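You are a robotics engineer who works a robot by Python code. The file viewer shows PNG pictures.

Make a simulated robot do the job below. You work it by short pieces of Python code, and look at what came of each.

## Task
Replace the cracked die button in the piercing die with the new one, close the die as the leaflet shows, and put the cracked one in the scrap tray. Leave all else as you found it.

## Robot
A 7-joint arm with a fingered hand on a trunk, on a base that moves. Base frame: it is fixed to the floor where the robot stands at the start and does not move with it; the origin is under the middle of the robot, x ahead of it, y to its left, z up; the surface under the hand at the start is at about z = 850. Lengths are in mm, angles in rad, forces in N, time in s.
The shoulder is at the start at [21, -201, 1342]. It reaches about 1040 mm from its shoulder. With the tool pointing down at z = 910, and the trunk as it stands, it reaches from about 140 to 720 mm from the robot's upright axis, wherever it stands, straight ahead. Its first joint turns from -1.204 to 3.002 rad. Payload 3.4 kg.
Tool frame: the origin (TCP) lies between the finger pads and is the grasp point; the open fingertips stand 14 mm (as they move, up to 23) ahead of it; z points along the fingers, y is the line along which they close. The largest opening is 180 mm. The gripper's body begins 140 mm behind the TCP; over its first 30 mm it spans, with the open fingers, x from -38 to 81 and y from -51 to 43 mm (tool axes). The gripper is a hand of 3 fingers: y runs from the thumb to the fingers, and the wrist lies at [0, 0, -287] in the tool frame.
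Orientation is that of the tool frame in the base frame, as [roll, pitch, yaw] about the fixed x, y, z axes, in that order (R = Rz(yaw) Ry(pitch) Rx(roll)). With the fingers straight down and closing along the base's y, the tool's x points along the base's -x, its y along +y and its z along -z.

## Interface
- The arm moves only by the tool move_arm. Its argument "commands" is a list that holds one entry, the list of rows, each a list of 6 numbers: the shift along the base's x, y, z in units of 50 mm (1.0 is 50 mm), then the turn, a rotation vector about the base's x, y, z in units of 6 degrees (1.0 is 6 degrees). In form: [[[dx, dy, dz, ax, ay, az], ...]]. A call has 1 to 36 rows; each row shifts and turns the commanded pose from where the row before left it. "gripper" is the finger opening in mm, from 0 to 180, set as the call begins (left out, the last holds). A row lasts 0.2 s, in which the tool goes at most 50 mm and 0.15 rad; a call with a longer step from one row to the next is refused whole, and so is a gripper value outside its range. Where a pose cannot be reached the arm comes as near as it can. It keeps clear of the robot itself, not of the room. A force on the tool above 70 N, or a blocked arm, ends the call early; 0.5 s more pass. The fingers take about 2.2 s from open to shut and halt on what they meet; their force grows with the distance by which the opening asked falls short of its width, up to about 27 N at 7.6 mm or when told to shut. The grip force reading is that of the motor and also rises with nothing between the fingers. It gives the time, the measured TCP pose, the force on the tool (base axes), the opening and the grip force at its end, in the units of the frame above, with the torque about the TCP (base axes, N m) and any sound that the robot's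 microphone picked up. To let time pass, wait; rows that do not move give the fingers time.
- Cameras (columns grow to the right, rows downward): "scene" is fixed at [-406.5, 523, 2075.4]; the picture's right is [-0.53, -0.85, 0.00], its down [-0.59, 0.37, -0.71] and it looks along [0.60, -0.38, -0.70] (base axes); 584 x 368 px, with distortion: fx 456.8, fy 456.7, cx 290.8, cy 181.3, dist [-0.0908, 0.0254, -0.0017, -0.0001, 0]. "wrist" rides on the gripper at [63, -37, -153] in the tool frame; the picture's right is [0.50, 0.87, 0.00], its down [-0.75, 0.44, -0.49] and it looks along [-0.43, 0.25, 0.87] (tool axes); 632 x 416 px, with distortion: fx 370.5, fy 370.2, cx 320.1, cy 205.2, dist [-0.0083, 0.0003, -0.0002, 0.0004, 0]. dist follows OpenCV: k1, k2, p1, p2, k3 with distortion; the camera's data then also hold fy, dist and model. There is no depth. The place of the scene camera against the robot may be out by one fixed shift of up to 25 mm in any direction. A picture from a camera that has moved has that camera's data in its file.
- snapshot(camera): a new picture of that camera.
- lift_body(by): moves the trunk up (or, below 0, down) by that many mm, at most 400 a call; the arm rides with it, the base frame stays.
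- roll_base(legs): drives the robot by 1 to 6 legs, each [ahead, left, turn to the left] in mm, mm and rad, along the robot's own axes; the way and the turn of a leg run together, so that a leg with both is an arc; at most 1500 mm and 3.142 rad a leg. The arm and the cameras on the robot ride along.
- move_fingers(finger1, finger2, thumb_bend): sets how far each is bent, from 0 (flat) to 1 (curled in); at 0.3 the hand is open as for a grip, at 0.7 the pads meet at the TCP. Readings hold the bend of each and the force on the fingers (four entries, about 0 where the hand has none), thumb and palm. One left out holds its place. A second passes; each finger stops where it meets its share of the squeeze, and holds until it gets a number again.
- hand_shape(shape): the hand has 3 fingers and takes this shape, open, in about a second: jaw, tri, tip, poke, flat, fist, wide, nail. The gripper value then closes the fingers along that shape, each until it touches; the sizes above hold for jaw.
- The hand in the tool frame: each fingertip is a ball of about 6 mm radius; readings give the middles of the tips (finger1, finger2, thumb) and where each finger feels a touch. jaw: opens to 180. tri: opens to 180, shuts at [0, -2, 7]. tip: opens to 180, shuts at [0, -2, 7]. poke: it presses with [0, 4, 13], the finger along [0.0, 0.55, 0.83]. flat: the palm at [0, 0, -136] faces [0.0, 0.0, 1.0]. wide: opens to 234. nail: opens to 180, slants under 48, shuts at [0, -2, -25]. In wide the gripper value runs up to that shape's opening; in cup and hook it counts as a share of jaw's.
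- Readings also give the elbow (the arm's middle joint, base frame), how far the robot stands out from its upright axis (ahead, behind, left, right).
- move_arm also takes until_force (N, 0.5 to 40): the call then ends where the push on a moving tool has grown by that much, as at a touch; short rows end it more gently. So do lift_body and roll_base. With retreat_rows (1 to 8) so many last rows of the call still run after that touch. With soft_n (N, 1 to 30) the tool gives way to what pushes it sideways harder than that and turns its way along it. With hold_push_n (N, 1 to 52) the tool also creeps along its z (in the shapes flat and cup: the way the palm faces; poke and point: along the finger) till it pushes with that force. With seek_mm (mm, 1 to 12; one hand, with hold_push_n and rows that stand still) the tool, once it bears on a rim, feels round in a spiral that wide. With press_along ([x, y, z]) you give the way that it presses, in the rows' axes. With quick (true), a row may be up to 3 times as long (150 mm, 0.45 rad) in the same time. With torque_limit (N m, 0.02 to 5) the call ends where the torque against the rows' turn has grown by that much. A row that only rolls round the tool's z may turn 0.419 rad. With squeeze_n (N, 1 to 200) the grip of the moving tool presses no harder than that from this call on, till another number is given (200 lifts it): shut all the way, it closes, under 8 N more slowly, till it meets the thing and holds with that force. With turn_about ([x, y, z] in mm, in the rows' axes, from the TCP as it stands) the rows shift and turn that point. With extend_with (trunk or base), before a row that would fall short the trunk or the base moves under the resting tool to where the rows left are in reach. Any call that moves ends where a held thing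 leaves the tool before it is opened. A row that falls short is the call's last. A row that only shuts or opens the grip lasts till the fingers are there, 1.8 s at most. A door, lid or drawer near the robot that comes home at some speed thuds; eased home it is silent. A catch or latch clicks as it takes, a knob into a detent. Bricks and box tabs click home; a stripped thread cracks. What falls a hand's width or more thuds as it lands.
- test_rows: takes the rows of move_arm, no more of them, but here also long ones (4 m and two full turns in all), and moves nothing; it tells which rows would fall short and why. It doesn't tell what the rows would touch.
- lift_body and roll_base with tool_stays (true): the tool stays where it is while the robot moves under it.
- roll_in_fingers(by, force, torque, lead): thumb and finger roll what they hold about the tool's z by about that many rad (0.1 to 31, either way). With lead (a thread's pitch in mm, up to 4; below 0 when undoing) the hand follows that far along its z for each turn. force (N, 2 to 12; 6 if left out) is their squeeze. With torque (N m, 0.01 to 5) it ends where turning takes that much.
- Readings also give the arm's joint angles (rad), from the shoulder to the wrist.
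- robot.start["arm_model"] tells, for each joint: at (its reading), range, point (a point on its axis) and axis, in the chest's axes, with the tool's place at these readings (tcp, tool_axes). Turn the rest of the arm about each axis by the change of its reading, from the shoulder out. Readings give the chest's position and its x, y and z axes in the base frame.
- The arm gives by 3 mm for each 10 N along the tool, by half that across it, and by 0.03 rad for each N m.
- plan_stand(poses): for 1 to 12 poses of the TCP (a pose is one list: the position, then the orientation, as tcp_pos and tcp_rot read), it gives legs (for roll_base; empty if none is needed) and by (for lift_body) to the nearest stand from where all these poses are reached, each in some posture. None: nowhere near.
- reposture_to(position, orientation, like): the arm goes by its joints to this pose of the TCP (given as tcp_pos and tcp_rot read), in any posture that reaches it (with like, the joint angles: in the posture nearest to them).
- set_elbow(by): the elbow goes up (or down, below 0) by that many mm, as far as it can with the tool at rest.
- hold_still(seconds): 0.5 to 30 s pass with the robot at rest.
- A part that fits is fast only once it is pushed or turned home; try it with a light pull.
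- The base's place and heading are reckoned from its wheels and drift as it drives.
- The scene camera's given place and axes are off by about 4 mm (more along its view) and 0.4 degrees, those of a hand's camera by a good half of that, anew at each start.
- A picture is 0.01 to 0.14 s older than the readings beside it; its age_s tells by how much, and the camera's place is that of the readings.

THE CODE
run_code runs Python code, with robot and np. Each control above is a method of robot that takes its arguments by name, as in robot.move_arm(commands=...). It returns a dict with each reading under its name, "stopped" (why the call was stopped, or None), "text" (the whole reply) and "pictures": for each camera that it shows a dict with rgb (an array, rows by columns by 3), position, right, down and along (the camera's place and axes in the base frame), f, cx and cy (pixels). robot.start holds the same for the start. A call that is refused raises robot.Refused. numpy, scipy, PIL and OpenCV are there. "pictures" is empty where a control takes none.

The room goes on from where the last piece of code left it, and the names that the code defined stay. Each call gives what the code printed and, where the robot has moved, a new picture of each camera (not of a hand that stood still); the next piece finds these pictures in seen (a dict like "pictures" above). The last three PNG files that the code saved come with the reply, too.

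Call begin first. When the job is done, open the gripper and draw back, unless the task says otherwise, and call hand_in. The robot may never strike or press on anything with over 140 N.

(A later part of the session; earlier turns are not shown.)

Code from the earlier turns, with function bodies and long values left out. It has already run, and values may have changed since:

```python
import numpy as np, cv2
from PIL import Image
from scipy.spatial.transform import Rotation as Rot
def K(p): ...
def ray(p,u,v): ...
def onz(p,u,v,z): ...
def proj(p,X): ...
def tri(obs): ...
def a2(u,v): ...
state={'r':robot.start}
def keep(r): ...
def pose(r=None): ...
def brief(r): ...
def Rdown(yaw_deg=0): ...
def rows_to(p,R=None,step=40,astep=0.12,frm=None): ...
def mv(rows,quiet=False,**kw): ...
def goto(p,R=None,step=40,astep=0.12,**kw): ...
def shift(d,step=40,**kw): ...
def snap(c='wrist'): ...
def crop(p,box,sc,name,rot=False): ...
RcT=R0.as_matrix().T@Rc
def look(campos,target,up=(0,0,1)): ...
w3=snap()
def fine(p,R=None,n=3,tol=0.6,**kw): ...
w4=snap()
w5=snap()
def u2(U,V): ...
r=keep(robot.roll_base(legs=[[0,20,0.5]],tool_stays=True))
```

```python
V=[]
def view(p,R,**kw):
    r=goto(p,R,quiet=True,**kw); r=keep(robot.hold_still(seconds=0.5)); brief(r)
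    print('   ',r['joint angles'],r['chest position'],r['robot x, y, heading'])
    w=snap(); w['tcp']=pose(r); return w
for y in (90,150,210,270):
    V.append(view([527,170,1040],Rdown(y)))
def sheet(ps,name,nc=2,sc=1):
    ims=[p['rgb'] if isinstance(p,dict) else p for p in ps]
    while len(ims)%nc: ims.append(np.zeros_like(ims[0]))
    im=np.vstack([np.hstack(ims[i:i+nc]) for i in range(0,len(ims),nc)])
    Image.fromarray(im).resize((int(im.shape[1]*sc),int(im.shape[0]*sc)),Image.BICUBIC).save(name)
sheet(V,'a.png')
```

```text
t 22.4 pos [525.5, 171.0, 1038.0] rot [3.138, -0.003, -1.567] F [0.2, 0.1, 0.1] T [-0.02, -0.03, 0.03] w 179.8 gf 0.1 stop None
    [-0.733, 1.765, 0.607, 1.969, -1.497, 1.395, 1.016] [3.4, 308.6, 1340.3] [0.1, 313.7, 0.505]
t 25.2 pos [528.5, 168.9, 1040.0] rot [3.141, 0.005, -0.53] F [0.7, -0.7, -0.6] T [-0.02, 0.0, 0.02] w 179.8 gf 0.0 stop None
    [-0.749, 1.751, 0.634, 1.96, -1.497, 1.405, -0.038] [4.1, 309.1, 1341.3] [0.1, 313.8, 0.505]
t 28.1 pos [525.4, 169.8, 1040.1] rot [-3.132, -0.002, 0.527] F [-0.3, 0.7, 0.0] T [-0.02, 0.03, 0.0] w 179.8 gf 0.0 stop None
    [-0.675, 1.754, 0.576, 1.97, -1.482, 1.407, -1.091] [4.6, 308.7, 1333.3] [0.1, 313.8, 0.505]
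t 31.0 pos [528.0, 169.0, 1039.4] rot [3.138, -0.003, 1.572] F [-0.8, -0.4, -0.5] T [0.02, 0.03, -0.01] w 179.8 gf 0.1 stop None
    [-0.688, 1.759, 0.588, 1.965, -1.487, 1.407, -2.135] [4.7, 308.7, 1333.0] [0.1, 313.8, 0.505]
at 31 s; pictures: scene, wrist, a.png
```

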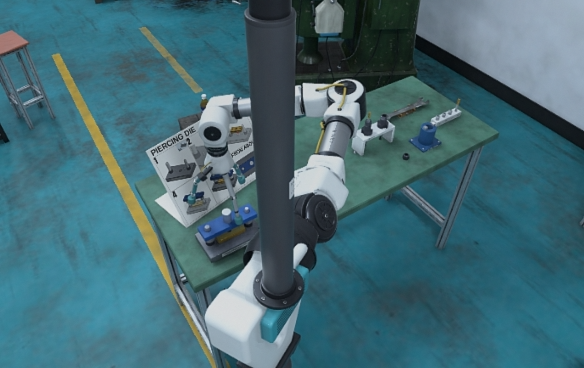

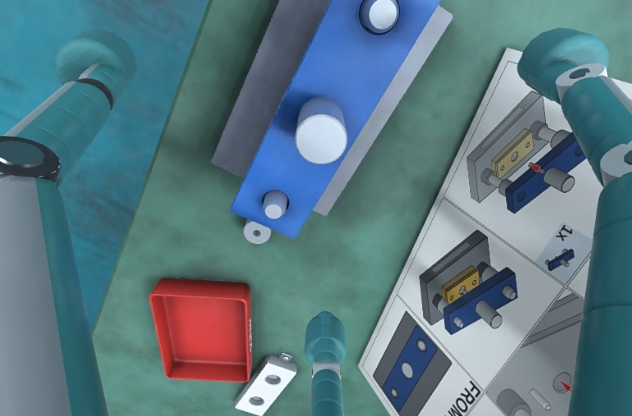

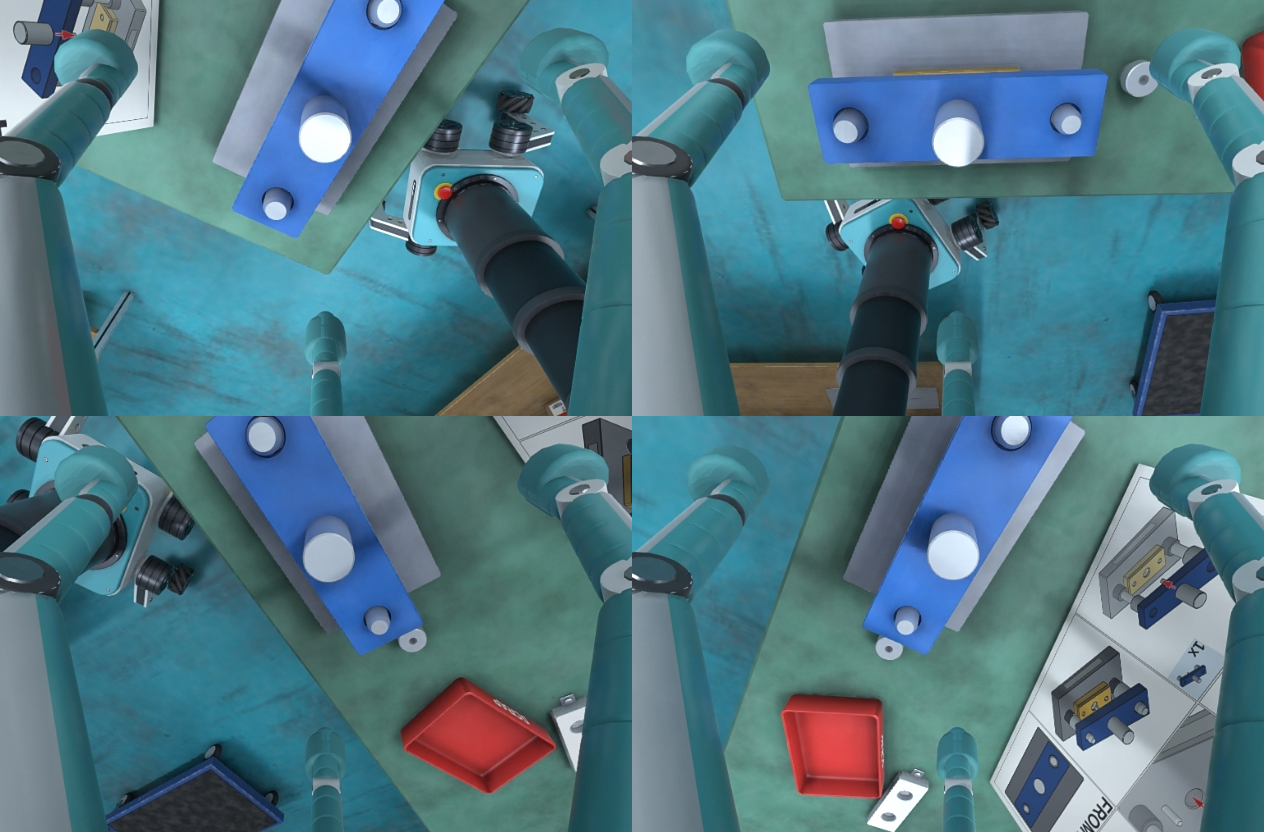

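```python
r=goto([527,170,1040],Rdown(150),quiet=True)
V.append(view([527,170,1040],Rdown(30)))
V.append(view([527,170,1040],Rdown(-30)))
V.append(view([527,100,1020],Rdown(-30)))
p,R=look([300,170,1060],[527,170,900]); print(p,R.as_euler('xyz'))
print(robot.test_rows(commands=[rows_to(p,R)])['text'])
sheet(V[4:],'a.png')
```

```text
t 39.9 pos [528.7, 167.9, 1037.8] rot [3.141, -0.003, -2.62] F [-0.2, 0.9, 0.3] T [-0.01, -0.01, 0.03] w 179.8 gf 0.1 stop None
    [-0.641, 1.785, 0.508, 1.96, -1.47, 1.372, 2.053] [4.2, 309.9, 1337.2] [0.1, 313.8, 0.505]
t 43.7 pos [524.4, 172.6, 1041.7] rot [-3.138, -0.004, 2.621] F [0.2, -0.2, 0.1] T [0.01, -0.02, 0.01] w 179.8 gf 0.1 stop None
    [-0.36, 2.154, -0.033, 1.986, -1.183, 0.981, 2.995] [4.7, 310.7, 1334.1] [0.1, 313.7, 0.505]
t 46.0 pos [529.0, 95.9, 1016.3] rot [3.141, -0.001, 2.616] F [0.5, -0.6, 1.2] T [0.03, 0.0, 0.01] w 179.8 gf 0.1 stop None
    [-0.148, 2.035, -0.325, 1.96, -1.274, 0.972, 2.859] [3.0, 308.9, 1342.0] [0.1, 313.8, 0.505]
[432.79 169.76 953.44] [2.91 0.38 2.57]
would fall short: row 2, 3, 4 (row 2: joint 2, 7 at its end (1 is at the shoulder); short by 17.0 mm and 0.052 rad; the last pose is in reach with the trunk moved by 50.0 mm; with extend_with the robot looks for a place from which the rows are in reach)
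fingertips at the last pose, as now bent (base frame): [[391.0, 256.0, 928.0], [521.0, 172.0, 990.0], [391.0, 89.0, 928.0]]
at 46 s; pictures: scene, wrist, a.png
```

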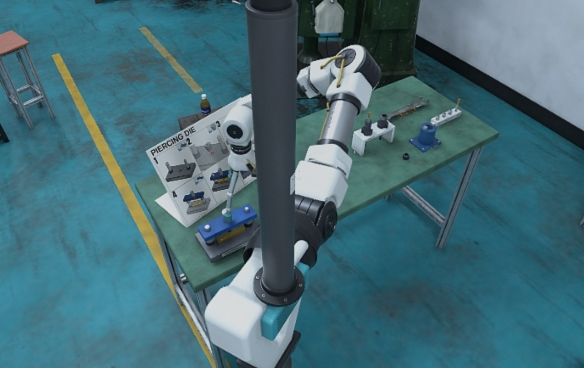

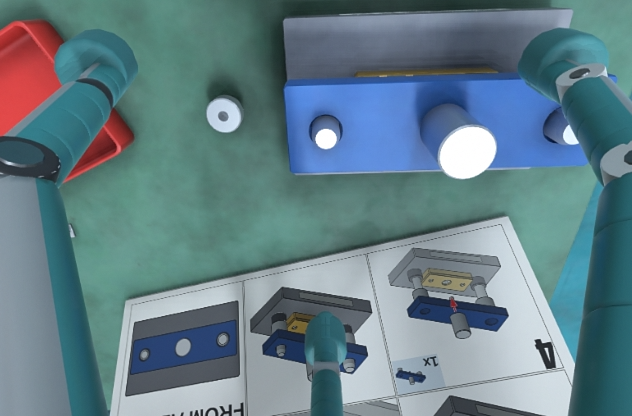

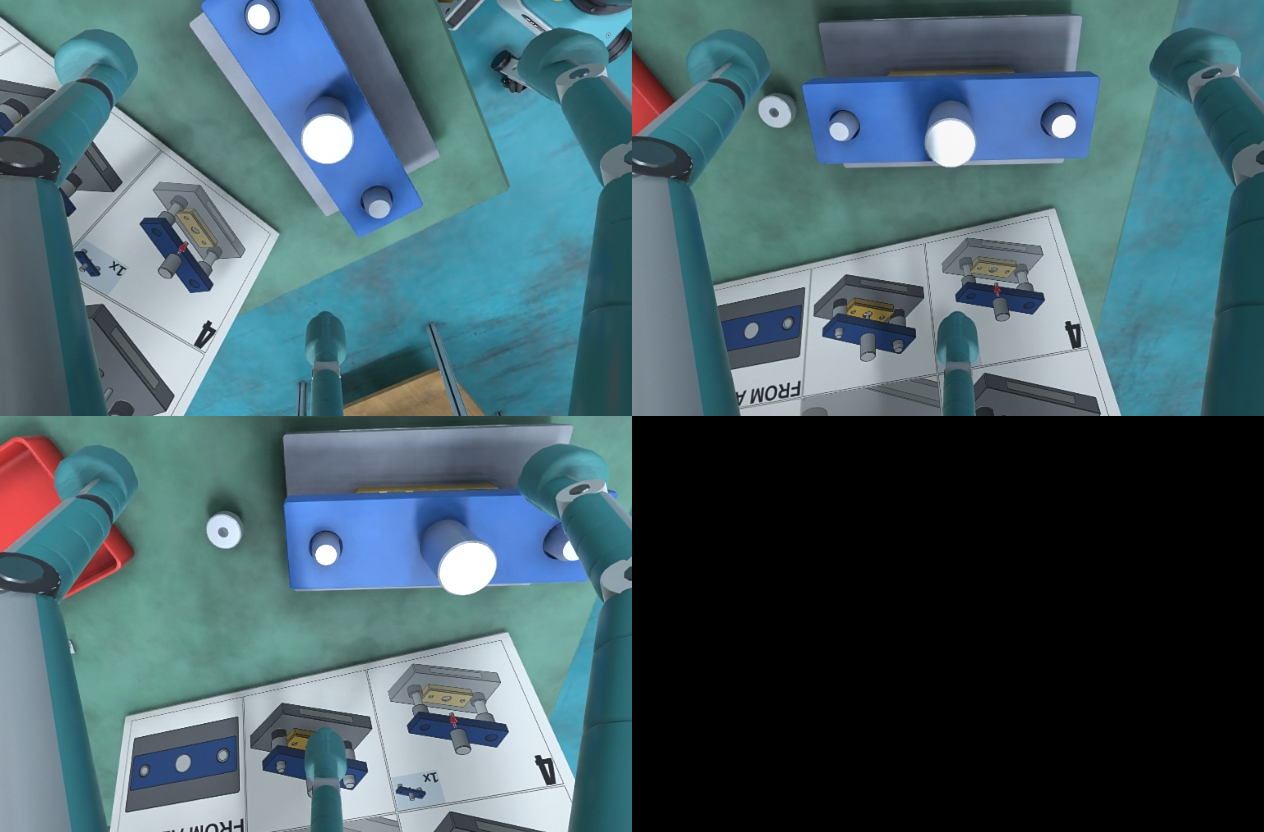

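```python
from scipy.optimize import least_squares
from scipy.ndimage import map_coordinates, gaussian_filter
obs={ # view: name->(u,v)
0:dict(sh=(324.5,138),p1=(275,209),p2=(387,10)),
1:dict(sh=(958-632,142),p1=(847-632,129),p2=(1070-632,123)),
2:dict(sh=(328,558-416),p1=(262,436-416),p2=(379,625-416),nb=(412.5,641-416)),
3:dict(sh=(953-632,555-416),p1=(1015-632,430-416),p2=(906-632,626-416),nb=(889-632,648-416)),
4:dict(sh=(327,138),p1=(378,208),p2=(258,15)),
5:dict(sh=(950-632,143),p1=(1063-632,126),p2=(841-632,130),nb=(775-632,112)),
6:dict(sh=(467,567-416),p2=(326,554-416),nb=(223,532-416))}
P0={}
for n in ('sh','p1','p2','nb'):
    X,e=tri([(V[i],*o[n]) for i,o in obs.items() if n in o]); P0[n]=X; print(n,X,e)
def circ(c,r,n=48):
    t=np.linspace(0,2*np.pi,n,endpoint=False); return np.array(c)+r*np.stack([np.cos(t),np.sin(t),0*t],1)
def fitcirc(p,uv,z,r,w=3,sign=0,it=3):
    g=gaussian_filter(p['rgb'].astype(float),(0.7,0.7,0)); c=onz(p,*uv,z)
    for k in range(it):
        q=proj(p,circ(c,r)); c2=proj(p,c)[0]; nn=q-c2; nn/=np.linalg.norm(nn,axis=1)[:,None]
        ts=np.arange(-w,w+.01,0.1); pts=[]
        for a,b in zip(q,nn):
            xy=a+ts[:,None]*b
            if xy[:,0].min()<1 or xy[:,1].min()<1 or xy[:,0].max()>630 or xy[:,1].max()>414: continue
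            pr=np.stack([map_coordinates(g[...,ch],[xy[:,1],xy[:,0]],order=3,prefilter=False) for ch in range(3)],1)
            d=np.gradient(pr,axis=0)
            m=np.linalg.norm(d,axis=1) if sign==0 else sign*d.sum(1)
            j=np.argmax(m)
            if 0<j<len(ts)-1 and m[j]>0.2: pts.append(onz(p,*xy[j],z)[:2])
        pts=np.array(pts)
        f=least_squares(lambda x:np.linalg.norm(pts-x[:2],axis=1)-x[2],[c[0],c[1],r],loss='cauchy',f_scale=0.25)
        c=np.array([f.x[0],f.x[1],z]); r=f.x[2]; w=max(1.5,w*0.7)
    return proj(p,c)[0],c,r,float(np.median(np.abs(f.fun))),len(pts)
rad=dict(sh=14,p1=6.5,p2=5.5,nb=4.2)
obs2={}
for i,o in obs.items():
    obs2[i]={}
    for n,uv in o.items():
        q,c,r_,e,m=fitcirc(V[i],uv,P0[n][2],rad[n],sign=(1 if n=='nb' else -1))
        obs2[i][n]=q; print(i,n,q,q-uv,c,round(r_,2),round(e,2),m)
```

```text
sh [525.57 168.21 988.63] [3.45, 3.59, 2.24, 2.77, 2.44, 2.28, 2.81]
p1 [523.94 240.55 958.7 ] [3.18, 3.7, 1.84, 3.12, 2.31, 3.11]
p2 [528.08  96.06 959.59] [4.01, 3.58, 2.28, 2.6, 2.56, 3.04, 2.77]
nb [539.98  17.33 876.35] [2.01, 1.13, 1.6, 0.96]
0 sh [324.38 138.02] [-0.12  0.02] [523.13 165.88 988.63] 14.78 0.09 44
0 p1 [275.34 210.6 ] [0.34 1.6 ] [520.49 239.8  958.7 ] 7.65 0.03 48
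0 p2 [387.71  10.7 ] [0.71 0.7 ] [524.59  93.37 959.59] 6.13 0.03 35
1 sh [325.84 142.43] [-0.16  0.43] [525.61 164.73 988.63] 14.83 0.09 48
1 p1 [213.25 131.42] [-1.75  2.42] [522.46 238.08 958.7 ] 7.67 0.05 48
1 p2 [438.83 124.44] [0.83 1.44] [526.95  91.62 959.59] 6.14 0.05 48
2 sh [328.14 141.77] [ 0.14 -0.23] [527.98 168.26 988.63] 14.79 0.06 48
2 p1 [261.63  20.98] [-0.37  0.98] [525.34 240.15 958.7 ] 7.61 0.03 48
2 p2 [379.13 211.07] [0.13 2.07] [529.69  95.07 959.59] 6.13 0.07 48
2 nb [412.55 224.57] [ 0.05 -0.43] [540.82  15.44 876.35] 3.7 0.06 48
3 sh [320.85 139.44] [-0.15  0.44] [527.86 169.58 988.63] 14.87 0.07 48
3 p1 [382.46  13.61] [-0.54 -0.39] [526.23 242.25 958.7 ] 7.73 0.03 37
3 p2 [273.04 211.23] [-0.96  1.23] [530.27  95.93 959.59] 6.14 0.01 48
3 nb [256.46 232.75] [-0.54  0.75] [541.    16.4  876.35] 3.71 0.06 48
4 sh [326.91 140.01] [-0.09  2.01] [523.78 168.66 988.63] 14.39 0.08 48
4 p1 [378.82 208.87] [0.82 0.87] [521.58 242.34 958.7 ] 7.66 0.06 48
4 p2 [258.31  16.43] [0.31 1.43] [525.93  95.85 959.59] 6.17 0.01 48
5 sh [318.03 143.76] [0.03 0.76] [526.61 170.42 988.63] 14.41 0.11 44
5 p1 [431.3  126.05] [0.3  0.05] [524.97 243.89 958.7 ] 7.73 0.05 48
5 p2 [206.77 131.33] [-2.23  1.33] [528.84  97.63 959.59] 6.11 0.02 48
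5 nb [141.56 112.15] [-1.44  0.15] [538.99  17.46 876.35] 3.98 0.07 48
6 sh [467.24 153.37] [0.24 2.37] [526.89 171.61 988.63] 14.48 0.06 45
6 p2 [325.61 138.65] [-0.39  0.65] [528.95  98.58 959.59] 6.3 0.05 48
6 nb [222.75 115.87] [-0.25 -0.13] [538.92  17.57 876.35] 4.05 0.02 48
at 46 s; pictures: none, as the robot has not moved
```

```python
cal=np.zeros(6)
def cc(p,x=None):
    x=cal if x is None else x
    Rc=np.stack([p['right'],p['down'],p['along']],1)
    Rt=Rc@RcT.T
    Rn=Rt@Rot.from_rotvec(x[3:]*1e-3).as_matrix()@RcT
    q=dict(p); q['position']=np.array(p['position'])+Rt@x[:3]; q['right'],q['down'],q['along']=Rn.T
    return q
names=['sh','p1','p2','nb']
def res(x,pv=True):
    out=[]
    for i,o in obs2.items():
        q=cc(V[i],x[:6]); q['position']=q['position']+x[18+3*i:21+3*i]
        for n,uv in o.items():
            j=names.index(n); out+=list((proj(q,x[6+3*j:9+3*j])[0]-uv)/0.4)
    out+=list(x[:3]/2.5)+list(x[3:6]/4)+list(x[18:]/0.4)
    return np.array(out)
x0=np.r_[np.zeros(6),np.concatenate([P0[n] for n in names]),np.zeros(21)]
f=least_squares(res,x0,loss='soft_l1')
C=np.linalg.inv(f.jac.T@f.jac)
print(f.x[:6],np.sqrt(np.diag(C))[:6]); print(f.x[6:18].reshape(4,3),np.sqrt(np.diag(C))[6:18]); print(f.x[18:].reshape(-1,3)); print(f.fun[:50]*0.4)
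```

```text
[-1.82 -1.8  -0.21  0.64 -1.45 -1.59] [0.78 0.65 2.51 2.01 2.89 4.11]
[[525.87 167.75 991.4 ]
 [523.46 239.35 964.21]
 [527.81  96.02 964.22]
 [538.78  15.78 879.52]] [0.24 0.29 2.91 0.4  0.68 3.06 0.36 0.48 3.05 0.71 1.2  3.84]
[[ 0.43  0.35  0.09]
 [ 0.16  0.25 -0.11]
 [ 0.32 -1.36  0.98]
 [ 0.1  -0.45 -0.09]
 [-0.2   0.5   0.02]
 [-0.63 -0.19 -0.04]
 [-0.37  0.07 -0.33]]
[-0.18  0.24  0.12  0.06 -0.15 -0.2  -0.19  0.02  0.08 -0.11 -0.03 -0.03  0.21  0.26 -0.13 -0.23  0.1   0.24  0.19  0.05  0.25  0.34 -0.2   0.11
 -0.01 -0.19 -0.11 -0.2  -0.02 -0.09 -0.06  0.24  0.29  0.02  0.21 -0.11 -0.1  -0.02 -0.18 -0.01 -0.07 -0.06 -0.14 -0.38  0.13  0.05  0.08  0.08
 -0.29 -0.29]
at 46 s; pictures: none, as the robot has not moved
```

```python
cal=f.x[:6].copy()
PP={n:f.x[6+3*j:9+3*j].copy() for j,n in enumerate(names)}
r=goto([530,60,1060],Rdown(90)); print(r['joint angles'],r['elbow'])
r=keep(robot.set_elbow(by=-120)); print(r['joint angles'],r['elbow'])
ims=[]
for shp,wd in (('jaw',60),('jaw',28),('tip',28),('nail',28)):
    if state['r']['shape']!=shp: r=keep(robot.hand_shape(shape=shp))
    r=mv([[0]*6]*3,gripper=wd); print(shp,r['fingertips'],r['bend'])
    ims.append(snap())
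sheet(ims,'a.png')
```

```text
t 50.9 pos [530.4, 60.8, 1061.7] rot [3.138, 0.007, -1.576] F [0.3, -0.2, -0.3] T [0.06, -0.04, -0.01] w 179.8 gf 0.1 stop None
[0.244, 1.943, -0.522, 1.932, -1.309, 1.208, 0.682] [283.9, -171.2, 1471.2]
[1.241, 1.705, -1.232, 1.925, -1.527, 1.559, 0.738] [283.5, -196.3, 1353.5]
t 55.6 pos [530.6, 61.1, 1061.6] rot [3.138, 0.007, -1.576] F [0.2, -0.7, 0.2] T [-0.01, 0.02, -0.02] w 59.3 gf 0.0 stop None
jaw [[30.9, 17.8, 6.6], [-30.9, 18.6, 7.1], [0.4, -36.4, 6.3]] [0.57, 0.57, 0.57]
t 57.1 pos [530.6, 61.1, 1061.6] rot [3.138, 0.007, -1.576] F [-1.0, 0.3, 0.1] T [-0.03, 0.04, -0.02] w 28.7 gf 0.1 stop None
jaw [[17.5, 9.5, 8.0], [-17.3, 9.8, 8.0], [-0.2, -19.5, 7.1]] [0.64, 0.64, 0.64]
t 60.9 pos [530.6, 61.1, 1061.6] rot [3.138, 0.007, -1.576] F [0.0, 0.2, 0.3] T [0.0, 0.03, 0.02] w 27.4 gf 0.0 stop None
tip [[17.8, 9.7, 8.3], [-18.0, 10.2, 7.6], [-0.2, -19.5, 7.4]] [0.64, 0.64, 0.63]
t 64.8 pos [530.6, 61.1, 1061.6] rot [3.138, 0.007, -1.576] F [0.0, 0.9, 0.6] T [-0.02, 0.03, 0.05] w 27.8 gf 0.1 stop None
nail [[16.7, 10.1, -24.2], [-17.2, 9.7, -24.9], [-0.5, -20.3, -24.4]] [0.69, 0.7, 0.48]
at 65 s; pictures: scene, wrist, a.png
```

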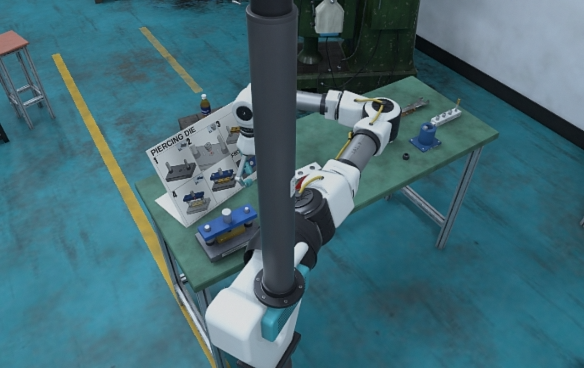

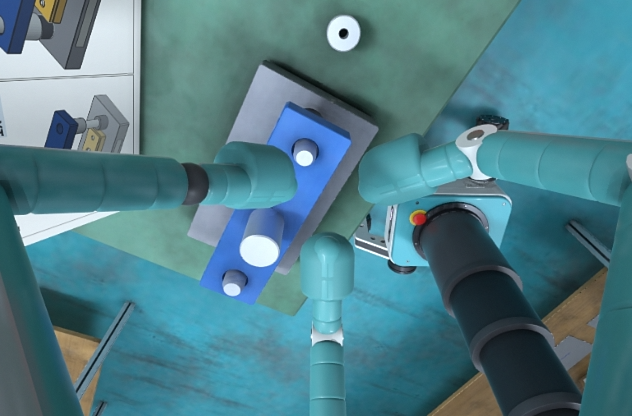

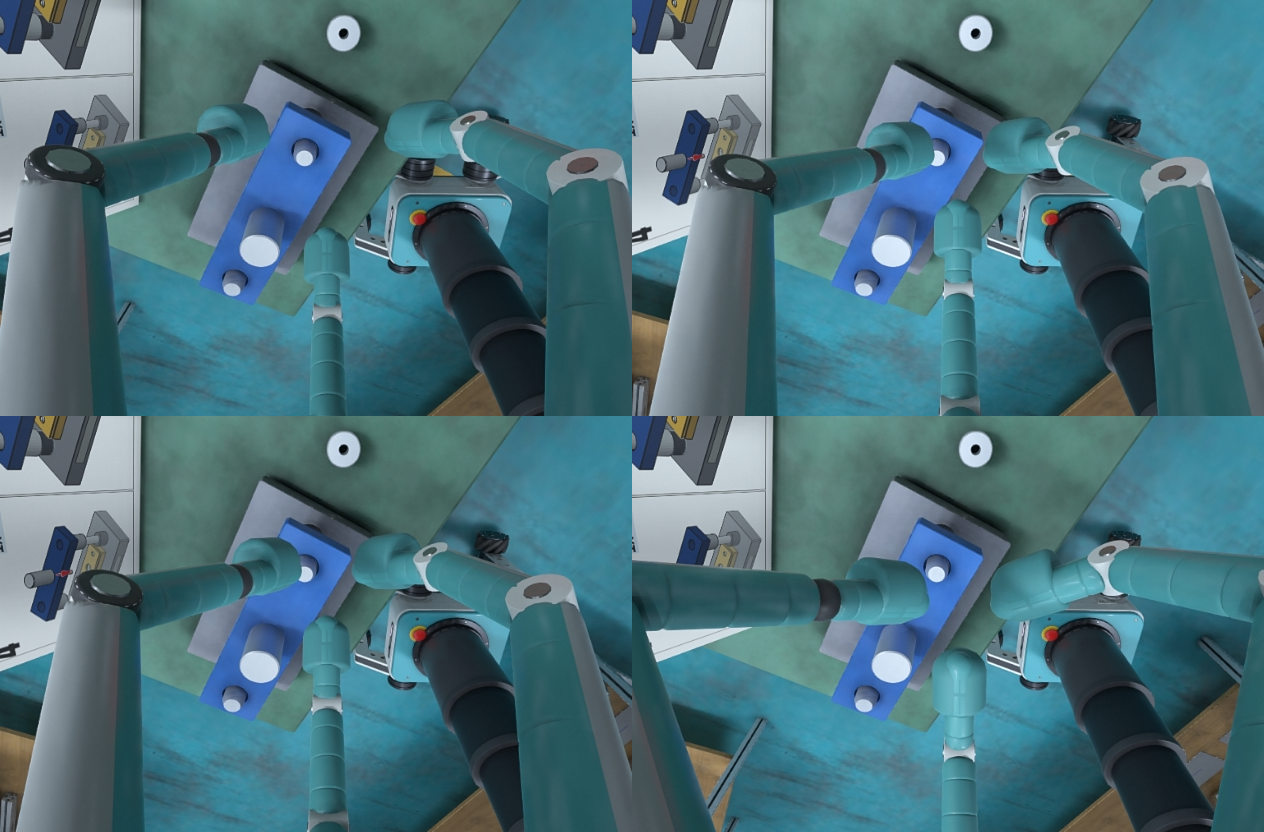

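```python
r=keep(robot.hand_shape(shape='jaw'))
def ortho(p,z,x0,x1,y0,y1,res=1.,grid=0,raw=False):
    # picture: up=+x, left=+y
    q=p if raw else cc(p)
    xs=np.arange(x1,x0,-res); ys=np.arange(y1,y0,-res)
    X,Y=np.meshgrid(xs,ys,indexing='ij')
    uv=proj(q,np.stack([X.ravel(),Y.ravel(),np.full(X.size,z)],1)).reshape(X.shape+(2,)).astype(np.float32)
    im=cv2.remap(p['rgb'],uv[...,0],uv[...,1],cv2.INTER_CUBIC)
    if grid:
        im=im.copy(); ov=im.copy()
        for x in np.arange(np.ceil(x0/grid)*grid,x1,grid):
            v=int(round((x1-x)/res)); cv2.line(ov,(0,v),(im.shape[1],v),(255,255,0),1)
        for y in np.arange(np.ceil(y0/grid)*grid,y1,grid):
            u=int(round((y1-y)/res)); cv2.line(ov,(u,0),(u,im.shape[0]),(255,255,0),1)
        im=cv2.addWeighted(im,0.7,ov,0.3,0)
        for x in np.arange(np.ceil(x0/grid)*grid,x1,grid):
            cv2.putText(im,str(int(x)),(2,int(round((x1-x)/res))-2),0,0.4,(255,255,0),1)
        for y in np.arange(np.ceil(y0/grid)*grid,y1,grid):
            cv2.putText(im,str(int(y)),(int(round((y1-y)/res))+2,12),0,0.4,(255,255,0),1)
    return im
w=view([540,-10,1100],Rdown(60)); wA=w
Image.fromarray(ortho(w,850,380,830,-350,400,0.65,50)).save('a.png')
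Image.fromarray(ortho(V[3],850,380,830,-350,400,0.65,50)).save('b.png')
```

```text
t 67.9 pos [540.0, -8.1, 1100.0] rot [-3.138, -0.002, -2.092] F [0.5, 0.9, 0.0] T [0.04, 0.03, 0.0] w 179.8 gf 0.0 stop None
    [1.241, 1.817, -1.168, 1.833, -1.484, 1.625, 1.063] [3.7, 308.2, 1337.0] [0.0, 313.8, 0.505]
at 68 s; pictures: scene, wrist, a.png, b.png
```

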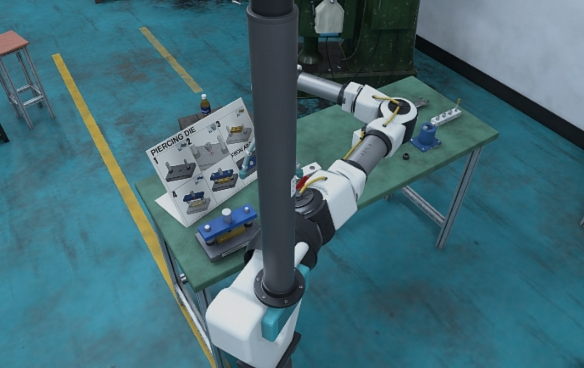

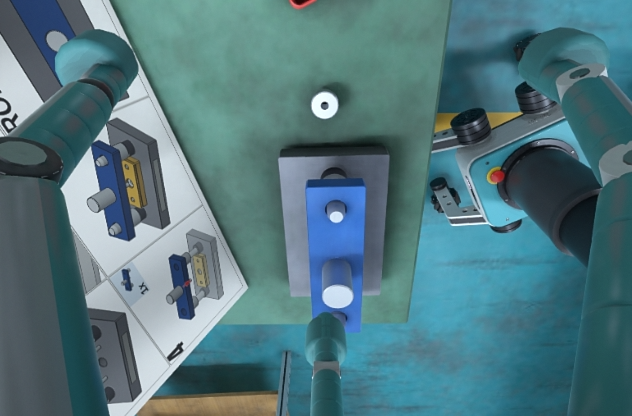

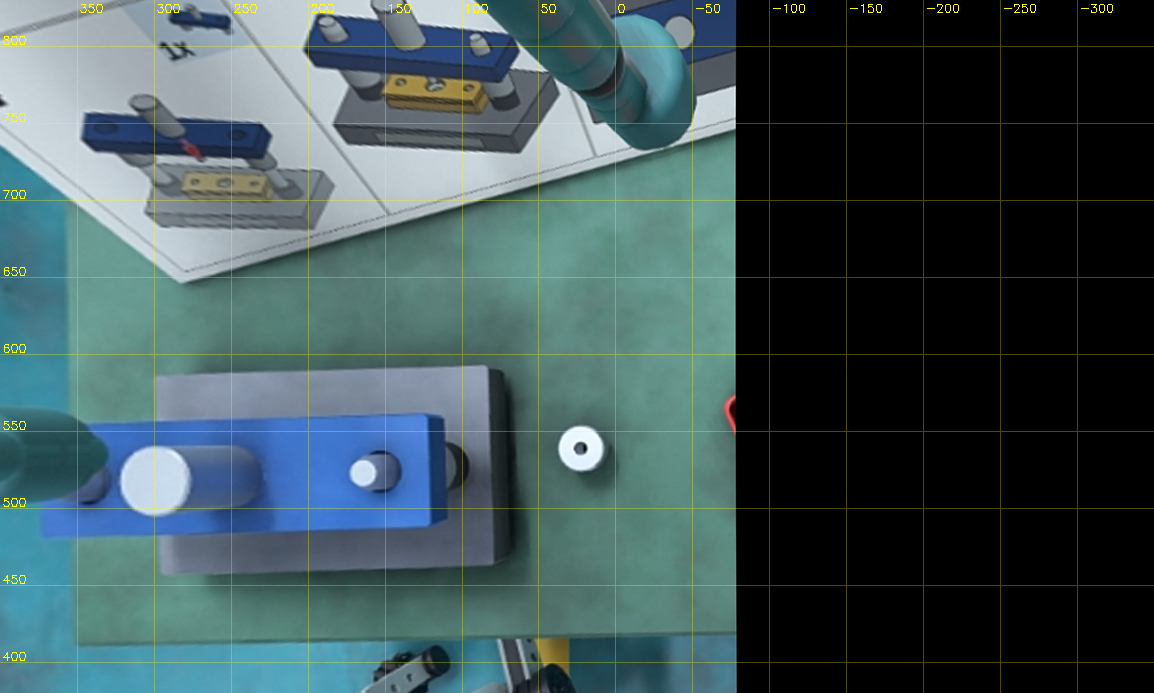

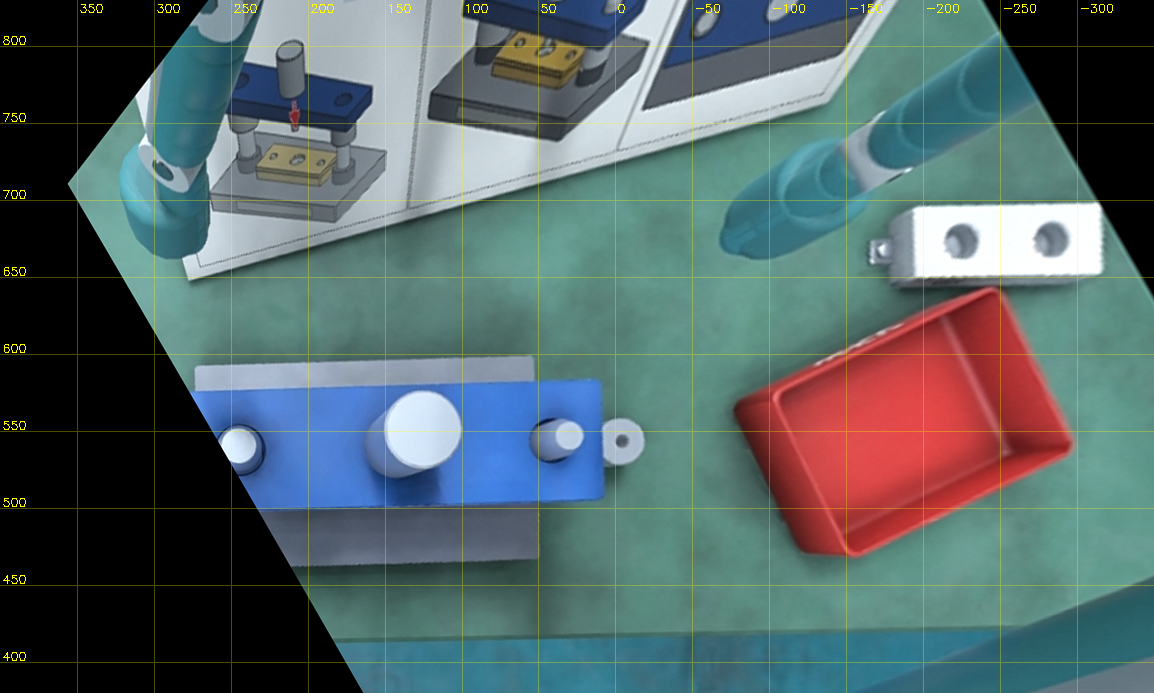

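```python
YAW=91.7
r=goto([526,168,1060],Rdown(YAW),gripper=70)
r=fine([525.9,167.8,1020],Rdown(YAW))
w=snap(); wB=w; q=cc(w)
for n,rr in (('sh',14.7),('p1',7.6),('p2',6.1)):
    uv=proj(q,PP[n])[0]
    try: print(n,uv,fitcirc(q,uv,PP[n][2],rr,sign=-1))
    except Exception as e: print(n,uv,e)
print(r['joint angles'],r['fingertips'])
crop(w,(0,0,632,416),2,'a.png')
```

```text
t 69.6 pos [524.9, 167.9, 1060.1] rot [-3.138, -0.001, -1.539] F [0.5, -1.0, 0.2] T [0.01, -0.02, -0.02] w 78.6 gf 0.2 stop None
t 71.7 pos [525.2, 168.6, 1020.0] rot [-3.136, -0.004, -1.547] F [0.4, 0.2, 0.4] T [0.03, -0.02, 0.02] w 69.5 gf 0.0 stop None
sh [322.18 153.35] (array([323.21, 155.01]), array([524.93, 168.24, 991.4 ]), np.float64(14.102145233641167), 0.08754353122563785, 43)
p1 [268.82 226.36] (array([269.72, 226.66]), array([522.83, 239.24, 964.21]), np.float64(7.484763608754113), 0.03170536902392751, 48)
p2 [393.76  17.44] (array([394.33,  19.08]), array([527.12,  96.47, 964.22]), np.float64(5.98882832095053), 0.024744612893207396, 48)
[1.124, 1.449, -1.152, 1.976, -1.644, 1.566, 0.997] [[34.5, 20.6, 6.7], [-35.6, 20.9, 7.7], [-0.2, -40.3, 7.0]]
at 72 s; pictures: scene, wrist, a.png
```

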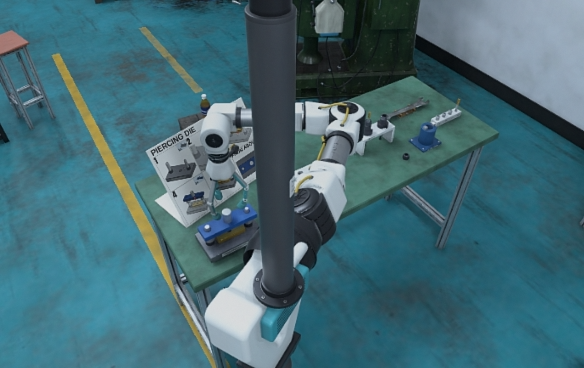

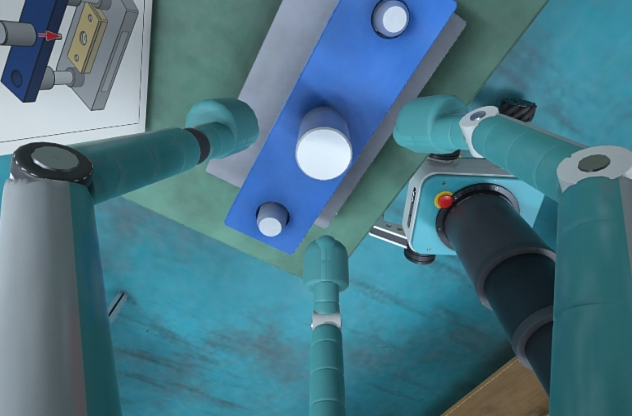

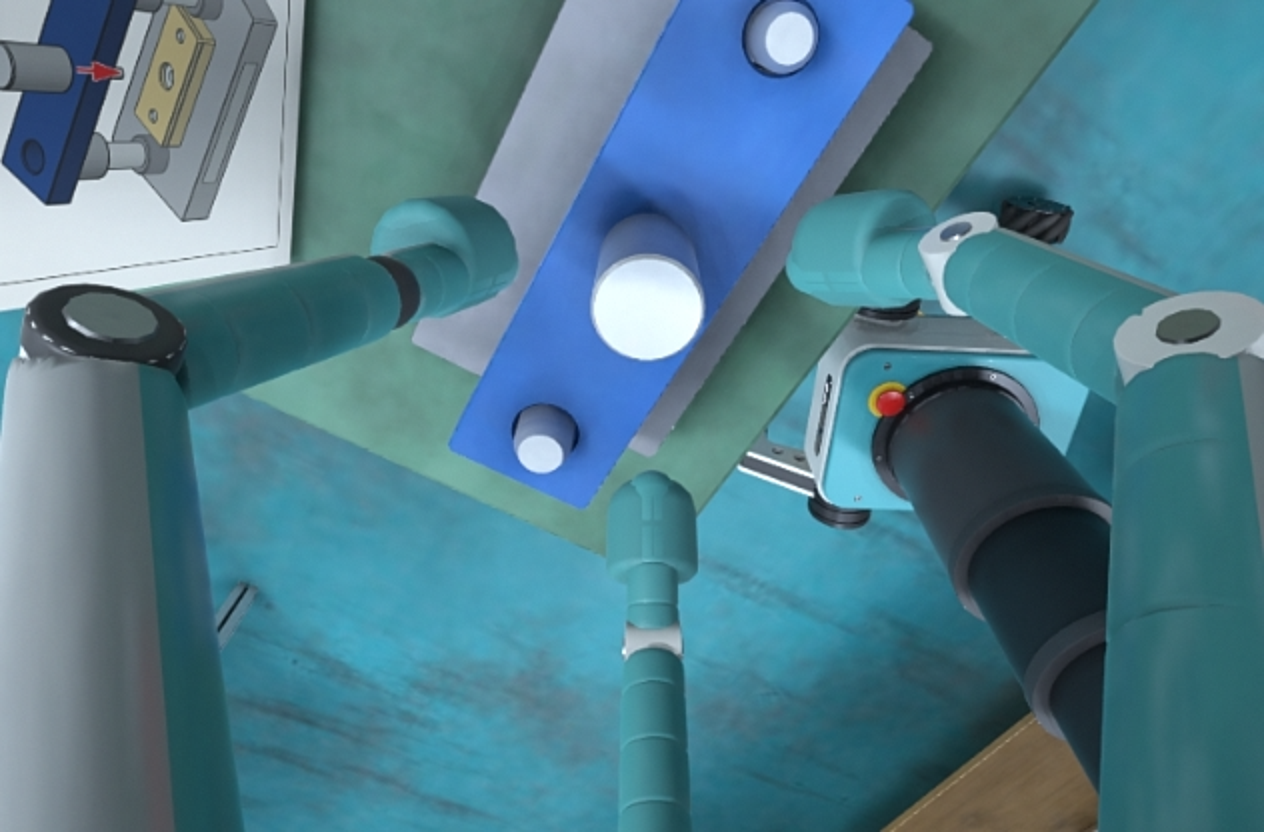

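```python
r=goto([525,168.2,978],Rdown(YAW),step=8,until_force=6)
r=mv([[0]*6]*3,gripper=40)
w=snap(); wC=w; q=cc(w)
for n,rr in (('sh',14.7),('p1',7.6),('p2',6.1)):
    uv=proj(q,PP[n])[0]
    try: print(n,uv,fitcirc(q,uv,PP[n][2],rr,sign=-1,w=5))
    except Exception as e: print(n,uv,e)
print(r['joint angles'],r['fingertips'],r['finger forces'])
crop(w,(0,0,632,416),2,'a.png')
```

```text
t 74.0 pos [525.9, 166.7, 978.1] rot [3.138, -0.001, -1.541] F [0.3, -0.5, -0.6] T [-0.01, 0.03, 0.01] w 69.5 gf 0.0 stop None
t 75.3 pos [525.6, 167.1, 977.7] rot [3.136, 0.001, -1.541] F [0.7, -0.2, 0.3] T [0.01, 0.01, -0.02] w 40.6 gf 0.1 stop None
sh [324.11 192.63] (array([323.6 , 191.69]), array([526.29, 167.48, 991.4 ]), np.float64(14.439679009595753), 0.17179878526631942, 48)
p1 [260.44 266.68] (array([260.33, 265.62]), array([523.87, 238.7 , 964.21]), np.float64(7.471352334687206), 0.02689829032071378, 48)
p2 [413.39  26.55] (array([413.17,  25.78]), array([528.07,  95.85, 964.22]), np.float64(5.978465479600521), 0.025129412434017784, 48)
[1.058, 1.438, -1.189, 1.95, -1.684, 1.477, 0.979] [[22.9, 13.2, 6.6], [-22.8, 12.8, 7.6], [0.2, -26.5, 6.2]] [0.0, 0.0, 0.0, 0.0, 0.0, 0.0]
at 75 s; pictures: scene, wrist, a.png
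```

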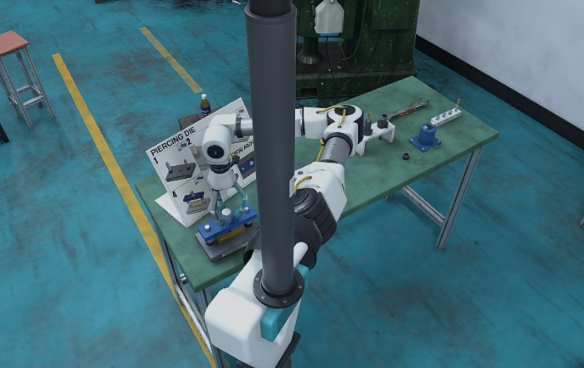

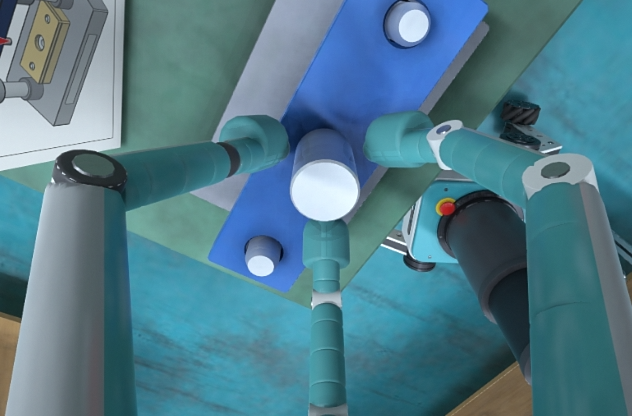

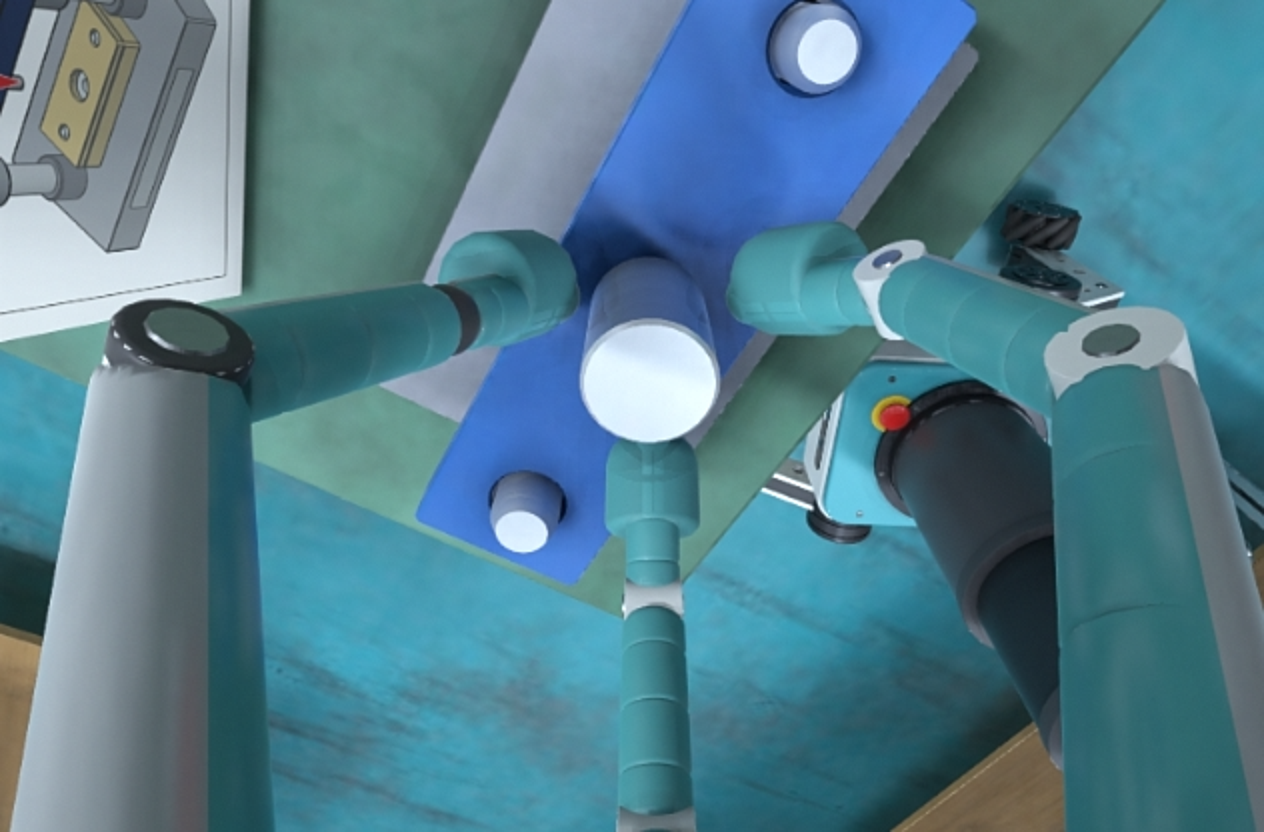

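```python
r=mv([[0]*6]*5,gripper=0); print(r['text'])
wD=snap(); rD=r
```

```text
t 77.1 pos [527.1, 165.9, 977.1] rot [3.134, -0.001, -1.54] F [1.3, 0.2, -0.5] T [0.04, 0.04, -0.03] w 26.8 gf 27.3 stop None
time: 77.1
tcp_pos: [527.1, 165.9, 977.1]
tcp_rot: [3.134, -0.001, -1.54]
force: [1.3, 0.2, -0.5]
mean force: [0.27, -0.13, 0.17]
torque: [0.04, 0.04, -0.03]
gripper_width: 26.8
grip_force: 27.3
shape: jaw
bend: [0.66, 0.65, 0.64]
finger forces: [23.4, 26.0, 0.0, 0.0, 26.6, 0.0]
fingertips: [[14.0, 9.3, 7.5], [-16.6, 10.3, 7.6], [0.2, -18.5, 6.8]]
touch: [[10.5, 6.7, 6.9], [-12.2, 7.5, 6.8], [-1.2, -15.1, 6.1]]
joint angles: [1.056, 1.438, -1.19, 1.948, -1.684, 1.475, 0.979]
elbow: [362.1, -143.3, 1307.6]
joints allow a turn about the tool's z of: [1.92, -3.84]
trunk travel left (down, up): [-443.0, 99.0]
robot x, y, heading: [0.1, 313.8, 0.505]
stands out: [472.0, 275.0, 253.0, 659.0]
chest position: [4.0, 308.9, 1336.1]
chest axes: [[0.8749, 0.4842, -0.0075], [-0.4842, 0.8749, 0.0062], [0.0095, -0.0018, 1.0]]
at 77 s; pictures: scene, wrist
```

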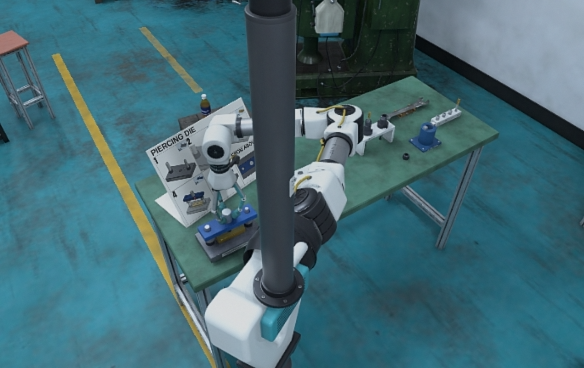

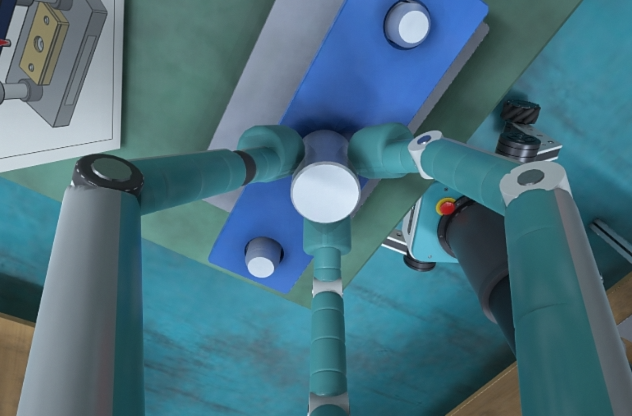

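```python
Z=[0]*6
def mf(r): return r.get('mean force')
def step(d,n=1,rv=(0,0,0),still=3,**kw):
    rows=[list(np.array(d,float)/n/50)+list(np.array(rv,float)/n/6)]*n+[Z]*still
    r=mv(rows,quiet=True,**kw)
    print('t',r['time'],'pos',r['tcp_pos'],'rot',r['tcp_rot'],'F',mf(r) or r['force'],'T',r['torque'],'w',r['gripper_width'],'ff',r['finger forces'][:5],'stop',r['stopped'],{k:v for k,v in r.items() if 'sound' in k or 'heard' in k})
    return r
for i in range(3):
    r=step([0,0,4],2)
print(r['fingertips'],r.get('touch'))
```

```text
t 78.2 pos [525.8, 165.9, 979.2] rot [3.134, -0.001, -1.538] F [0.04, 1.68, -5.95] T [0.03, 0.04, -0.04] w 26.9 ff [22.9, 26.4, 0.1, 0.0, 25.6] stop None {}
t 79.3 pos [525.7, 167.4, 982.1] rot [3.134, -0.001, -1.54] F [-0.5, 0.56, -8.21] T [-0.01, 0.03, -0.02] w 26.8 ff [23.2, 26.2, 0.0, 0.1, 25.8] stop None {}
t 80.5 pos [527.0, 164.8, 989.6] rot [3.134, 0.001, -1.54] F [-1.19, 0.73, -8.52] T [0.04, 0.07, -0.05] w 26.8 ff [23.1, 26.7, 0.1, 0.1, 25.4] stop None {}
[[14.0, 9.3, 7.5], [-16.6, 10.3, 7.6], [0.2, -18.5, 6.8]] [[10.5, 7.1, 7.1], [-14.4, 8.3, 7.4], [-0.9, -15.9, 6.0]]
at 81 s; pictures: scene, wrist
```

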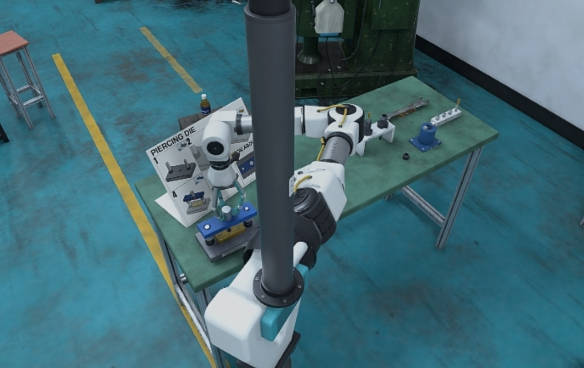

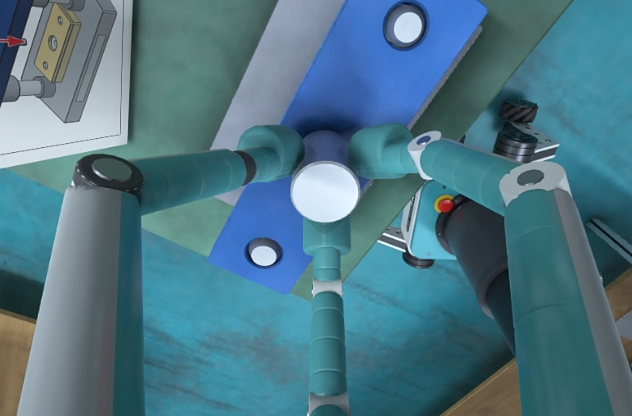

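```python
REF=[]
for i in range(7):
    r=step([0,0,10],4,until_force=12) if False else step([0,0,10],4)
    w=snap(); w['tcp']=pose(r); REF.append(w)
    if r['stopped'] or abs(mf(r)[2])>16 or np.hypot(*mf(r)[:2])>6: break
sheet(REF[1::2]+[REF[-1]],'a.png')
crop(snap('scene'),(180,150,280,270),8,'b.png')
```

```text
t 82.0 pos [526.2, 167.3, 999.2] rot [3.134, -0.001, -1.54] F [-1.04, -0.14, -8.59] T [0.04, 0.01, -0.04] w 26.8 ff [23.0, 26.3, 0.0, 0.0, 25.9] stop None {}
t 83.5 pos [525.6, 166.5, 1010.2] rot [3.134, -0.001, -1.54] F [-1.19, 0.47, -8.41] T [0.03, 0.03, -0.06] w 26.9 ff [23.2, 26.3, 0.1, 0.0, 25.8] stop None {}
t 85.6 pos [526.9, 166.7, 1019.1] rot [3.134, -0.001, -1.54] F [-1.1, -0.14, -8.4] T [0.02, 0.05, -0.05] w 26.8 ff [22.9, 26.3, 0.0, 0.0, 26.3] stop None {}
t 87.7 pos [526.5, 167.7, 1029.1] rot [3.134, -0.001, -1.54] F [-0.68, -0.03, -8.28] T [0.04, 0.05, -0.03] w 27.6 ff [23.1, 26.2, 0.0, 0.0, 26.6] stop None {}
t 89.8 pos [525.9, 167.0, 1040.2] rot [3.137, 0.001, -1.539] F [0.15, 0.18, -8.6] T [-0.02, 0.02, 0.01] w 26.9 ff [23.1, 26.2, 0.0, 0.0, 26.9] stop None {}
t 91.9 pos [526.6, 165.9, 1048.7] rot [3.137, 0.001, -1.539] F [-0.31, -0.06, -8.35] T [-0.03, -0.03, -0.02] w 27.2 ff [22.2, 26.7, 0.1, 0.1, 26.7] stop None {}
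t 94.0 pos [525.4, 166.4, 1058.1] rot [3.137, 0.001, -1.539] F [-0.02, 0.05, -8.38] T [0.01, 0.01, -0.02] w 26.9 ff [21.7, 26.3, 0.1, 0.0, 26.8] stop None {}
at 94 s; pictures: scene, wrist, a.png, b.png
```

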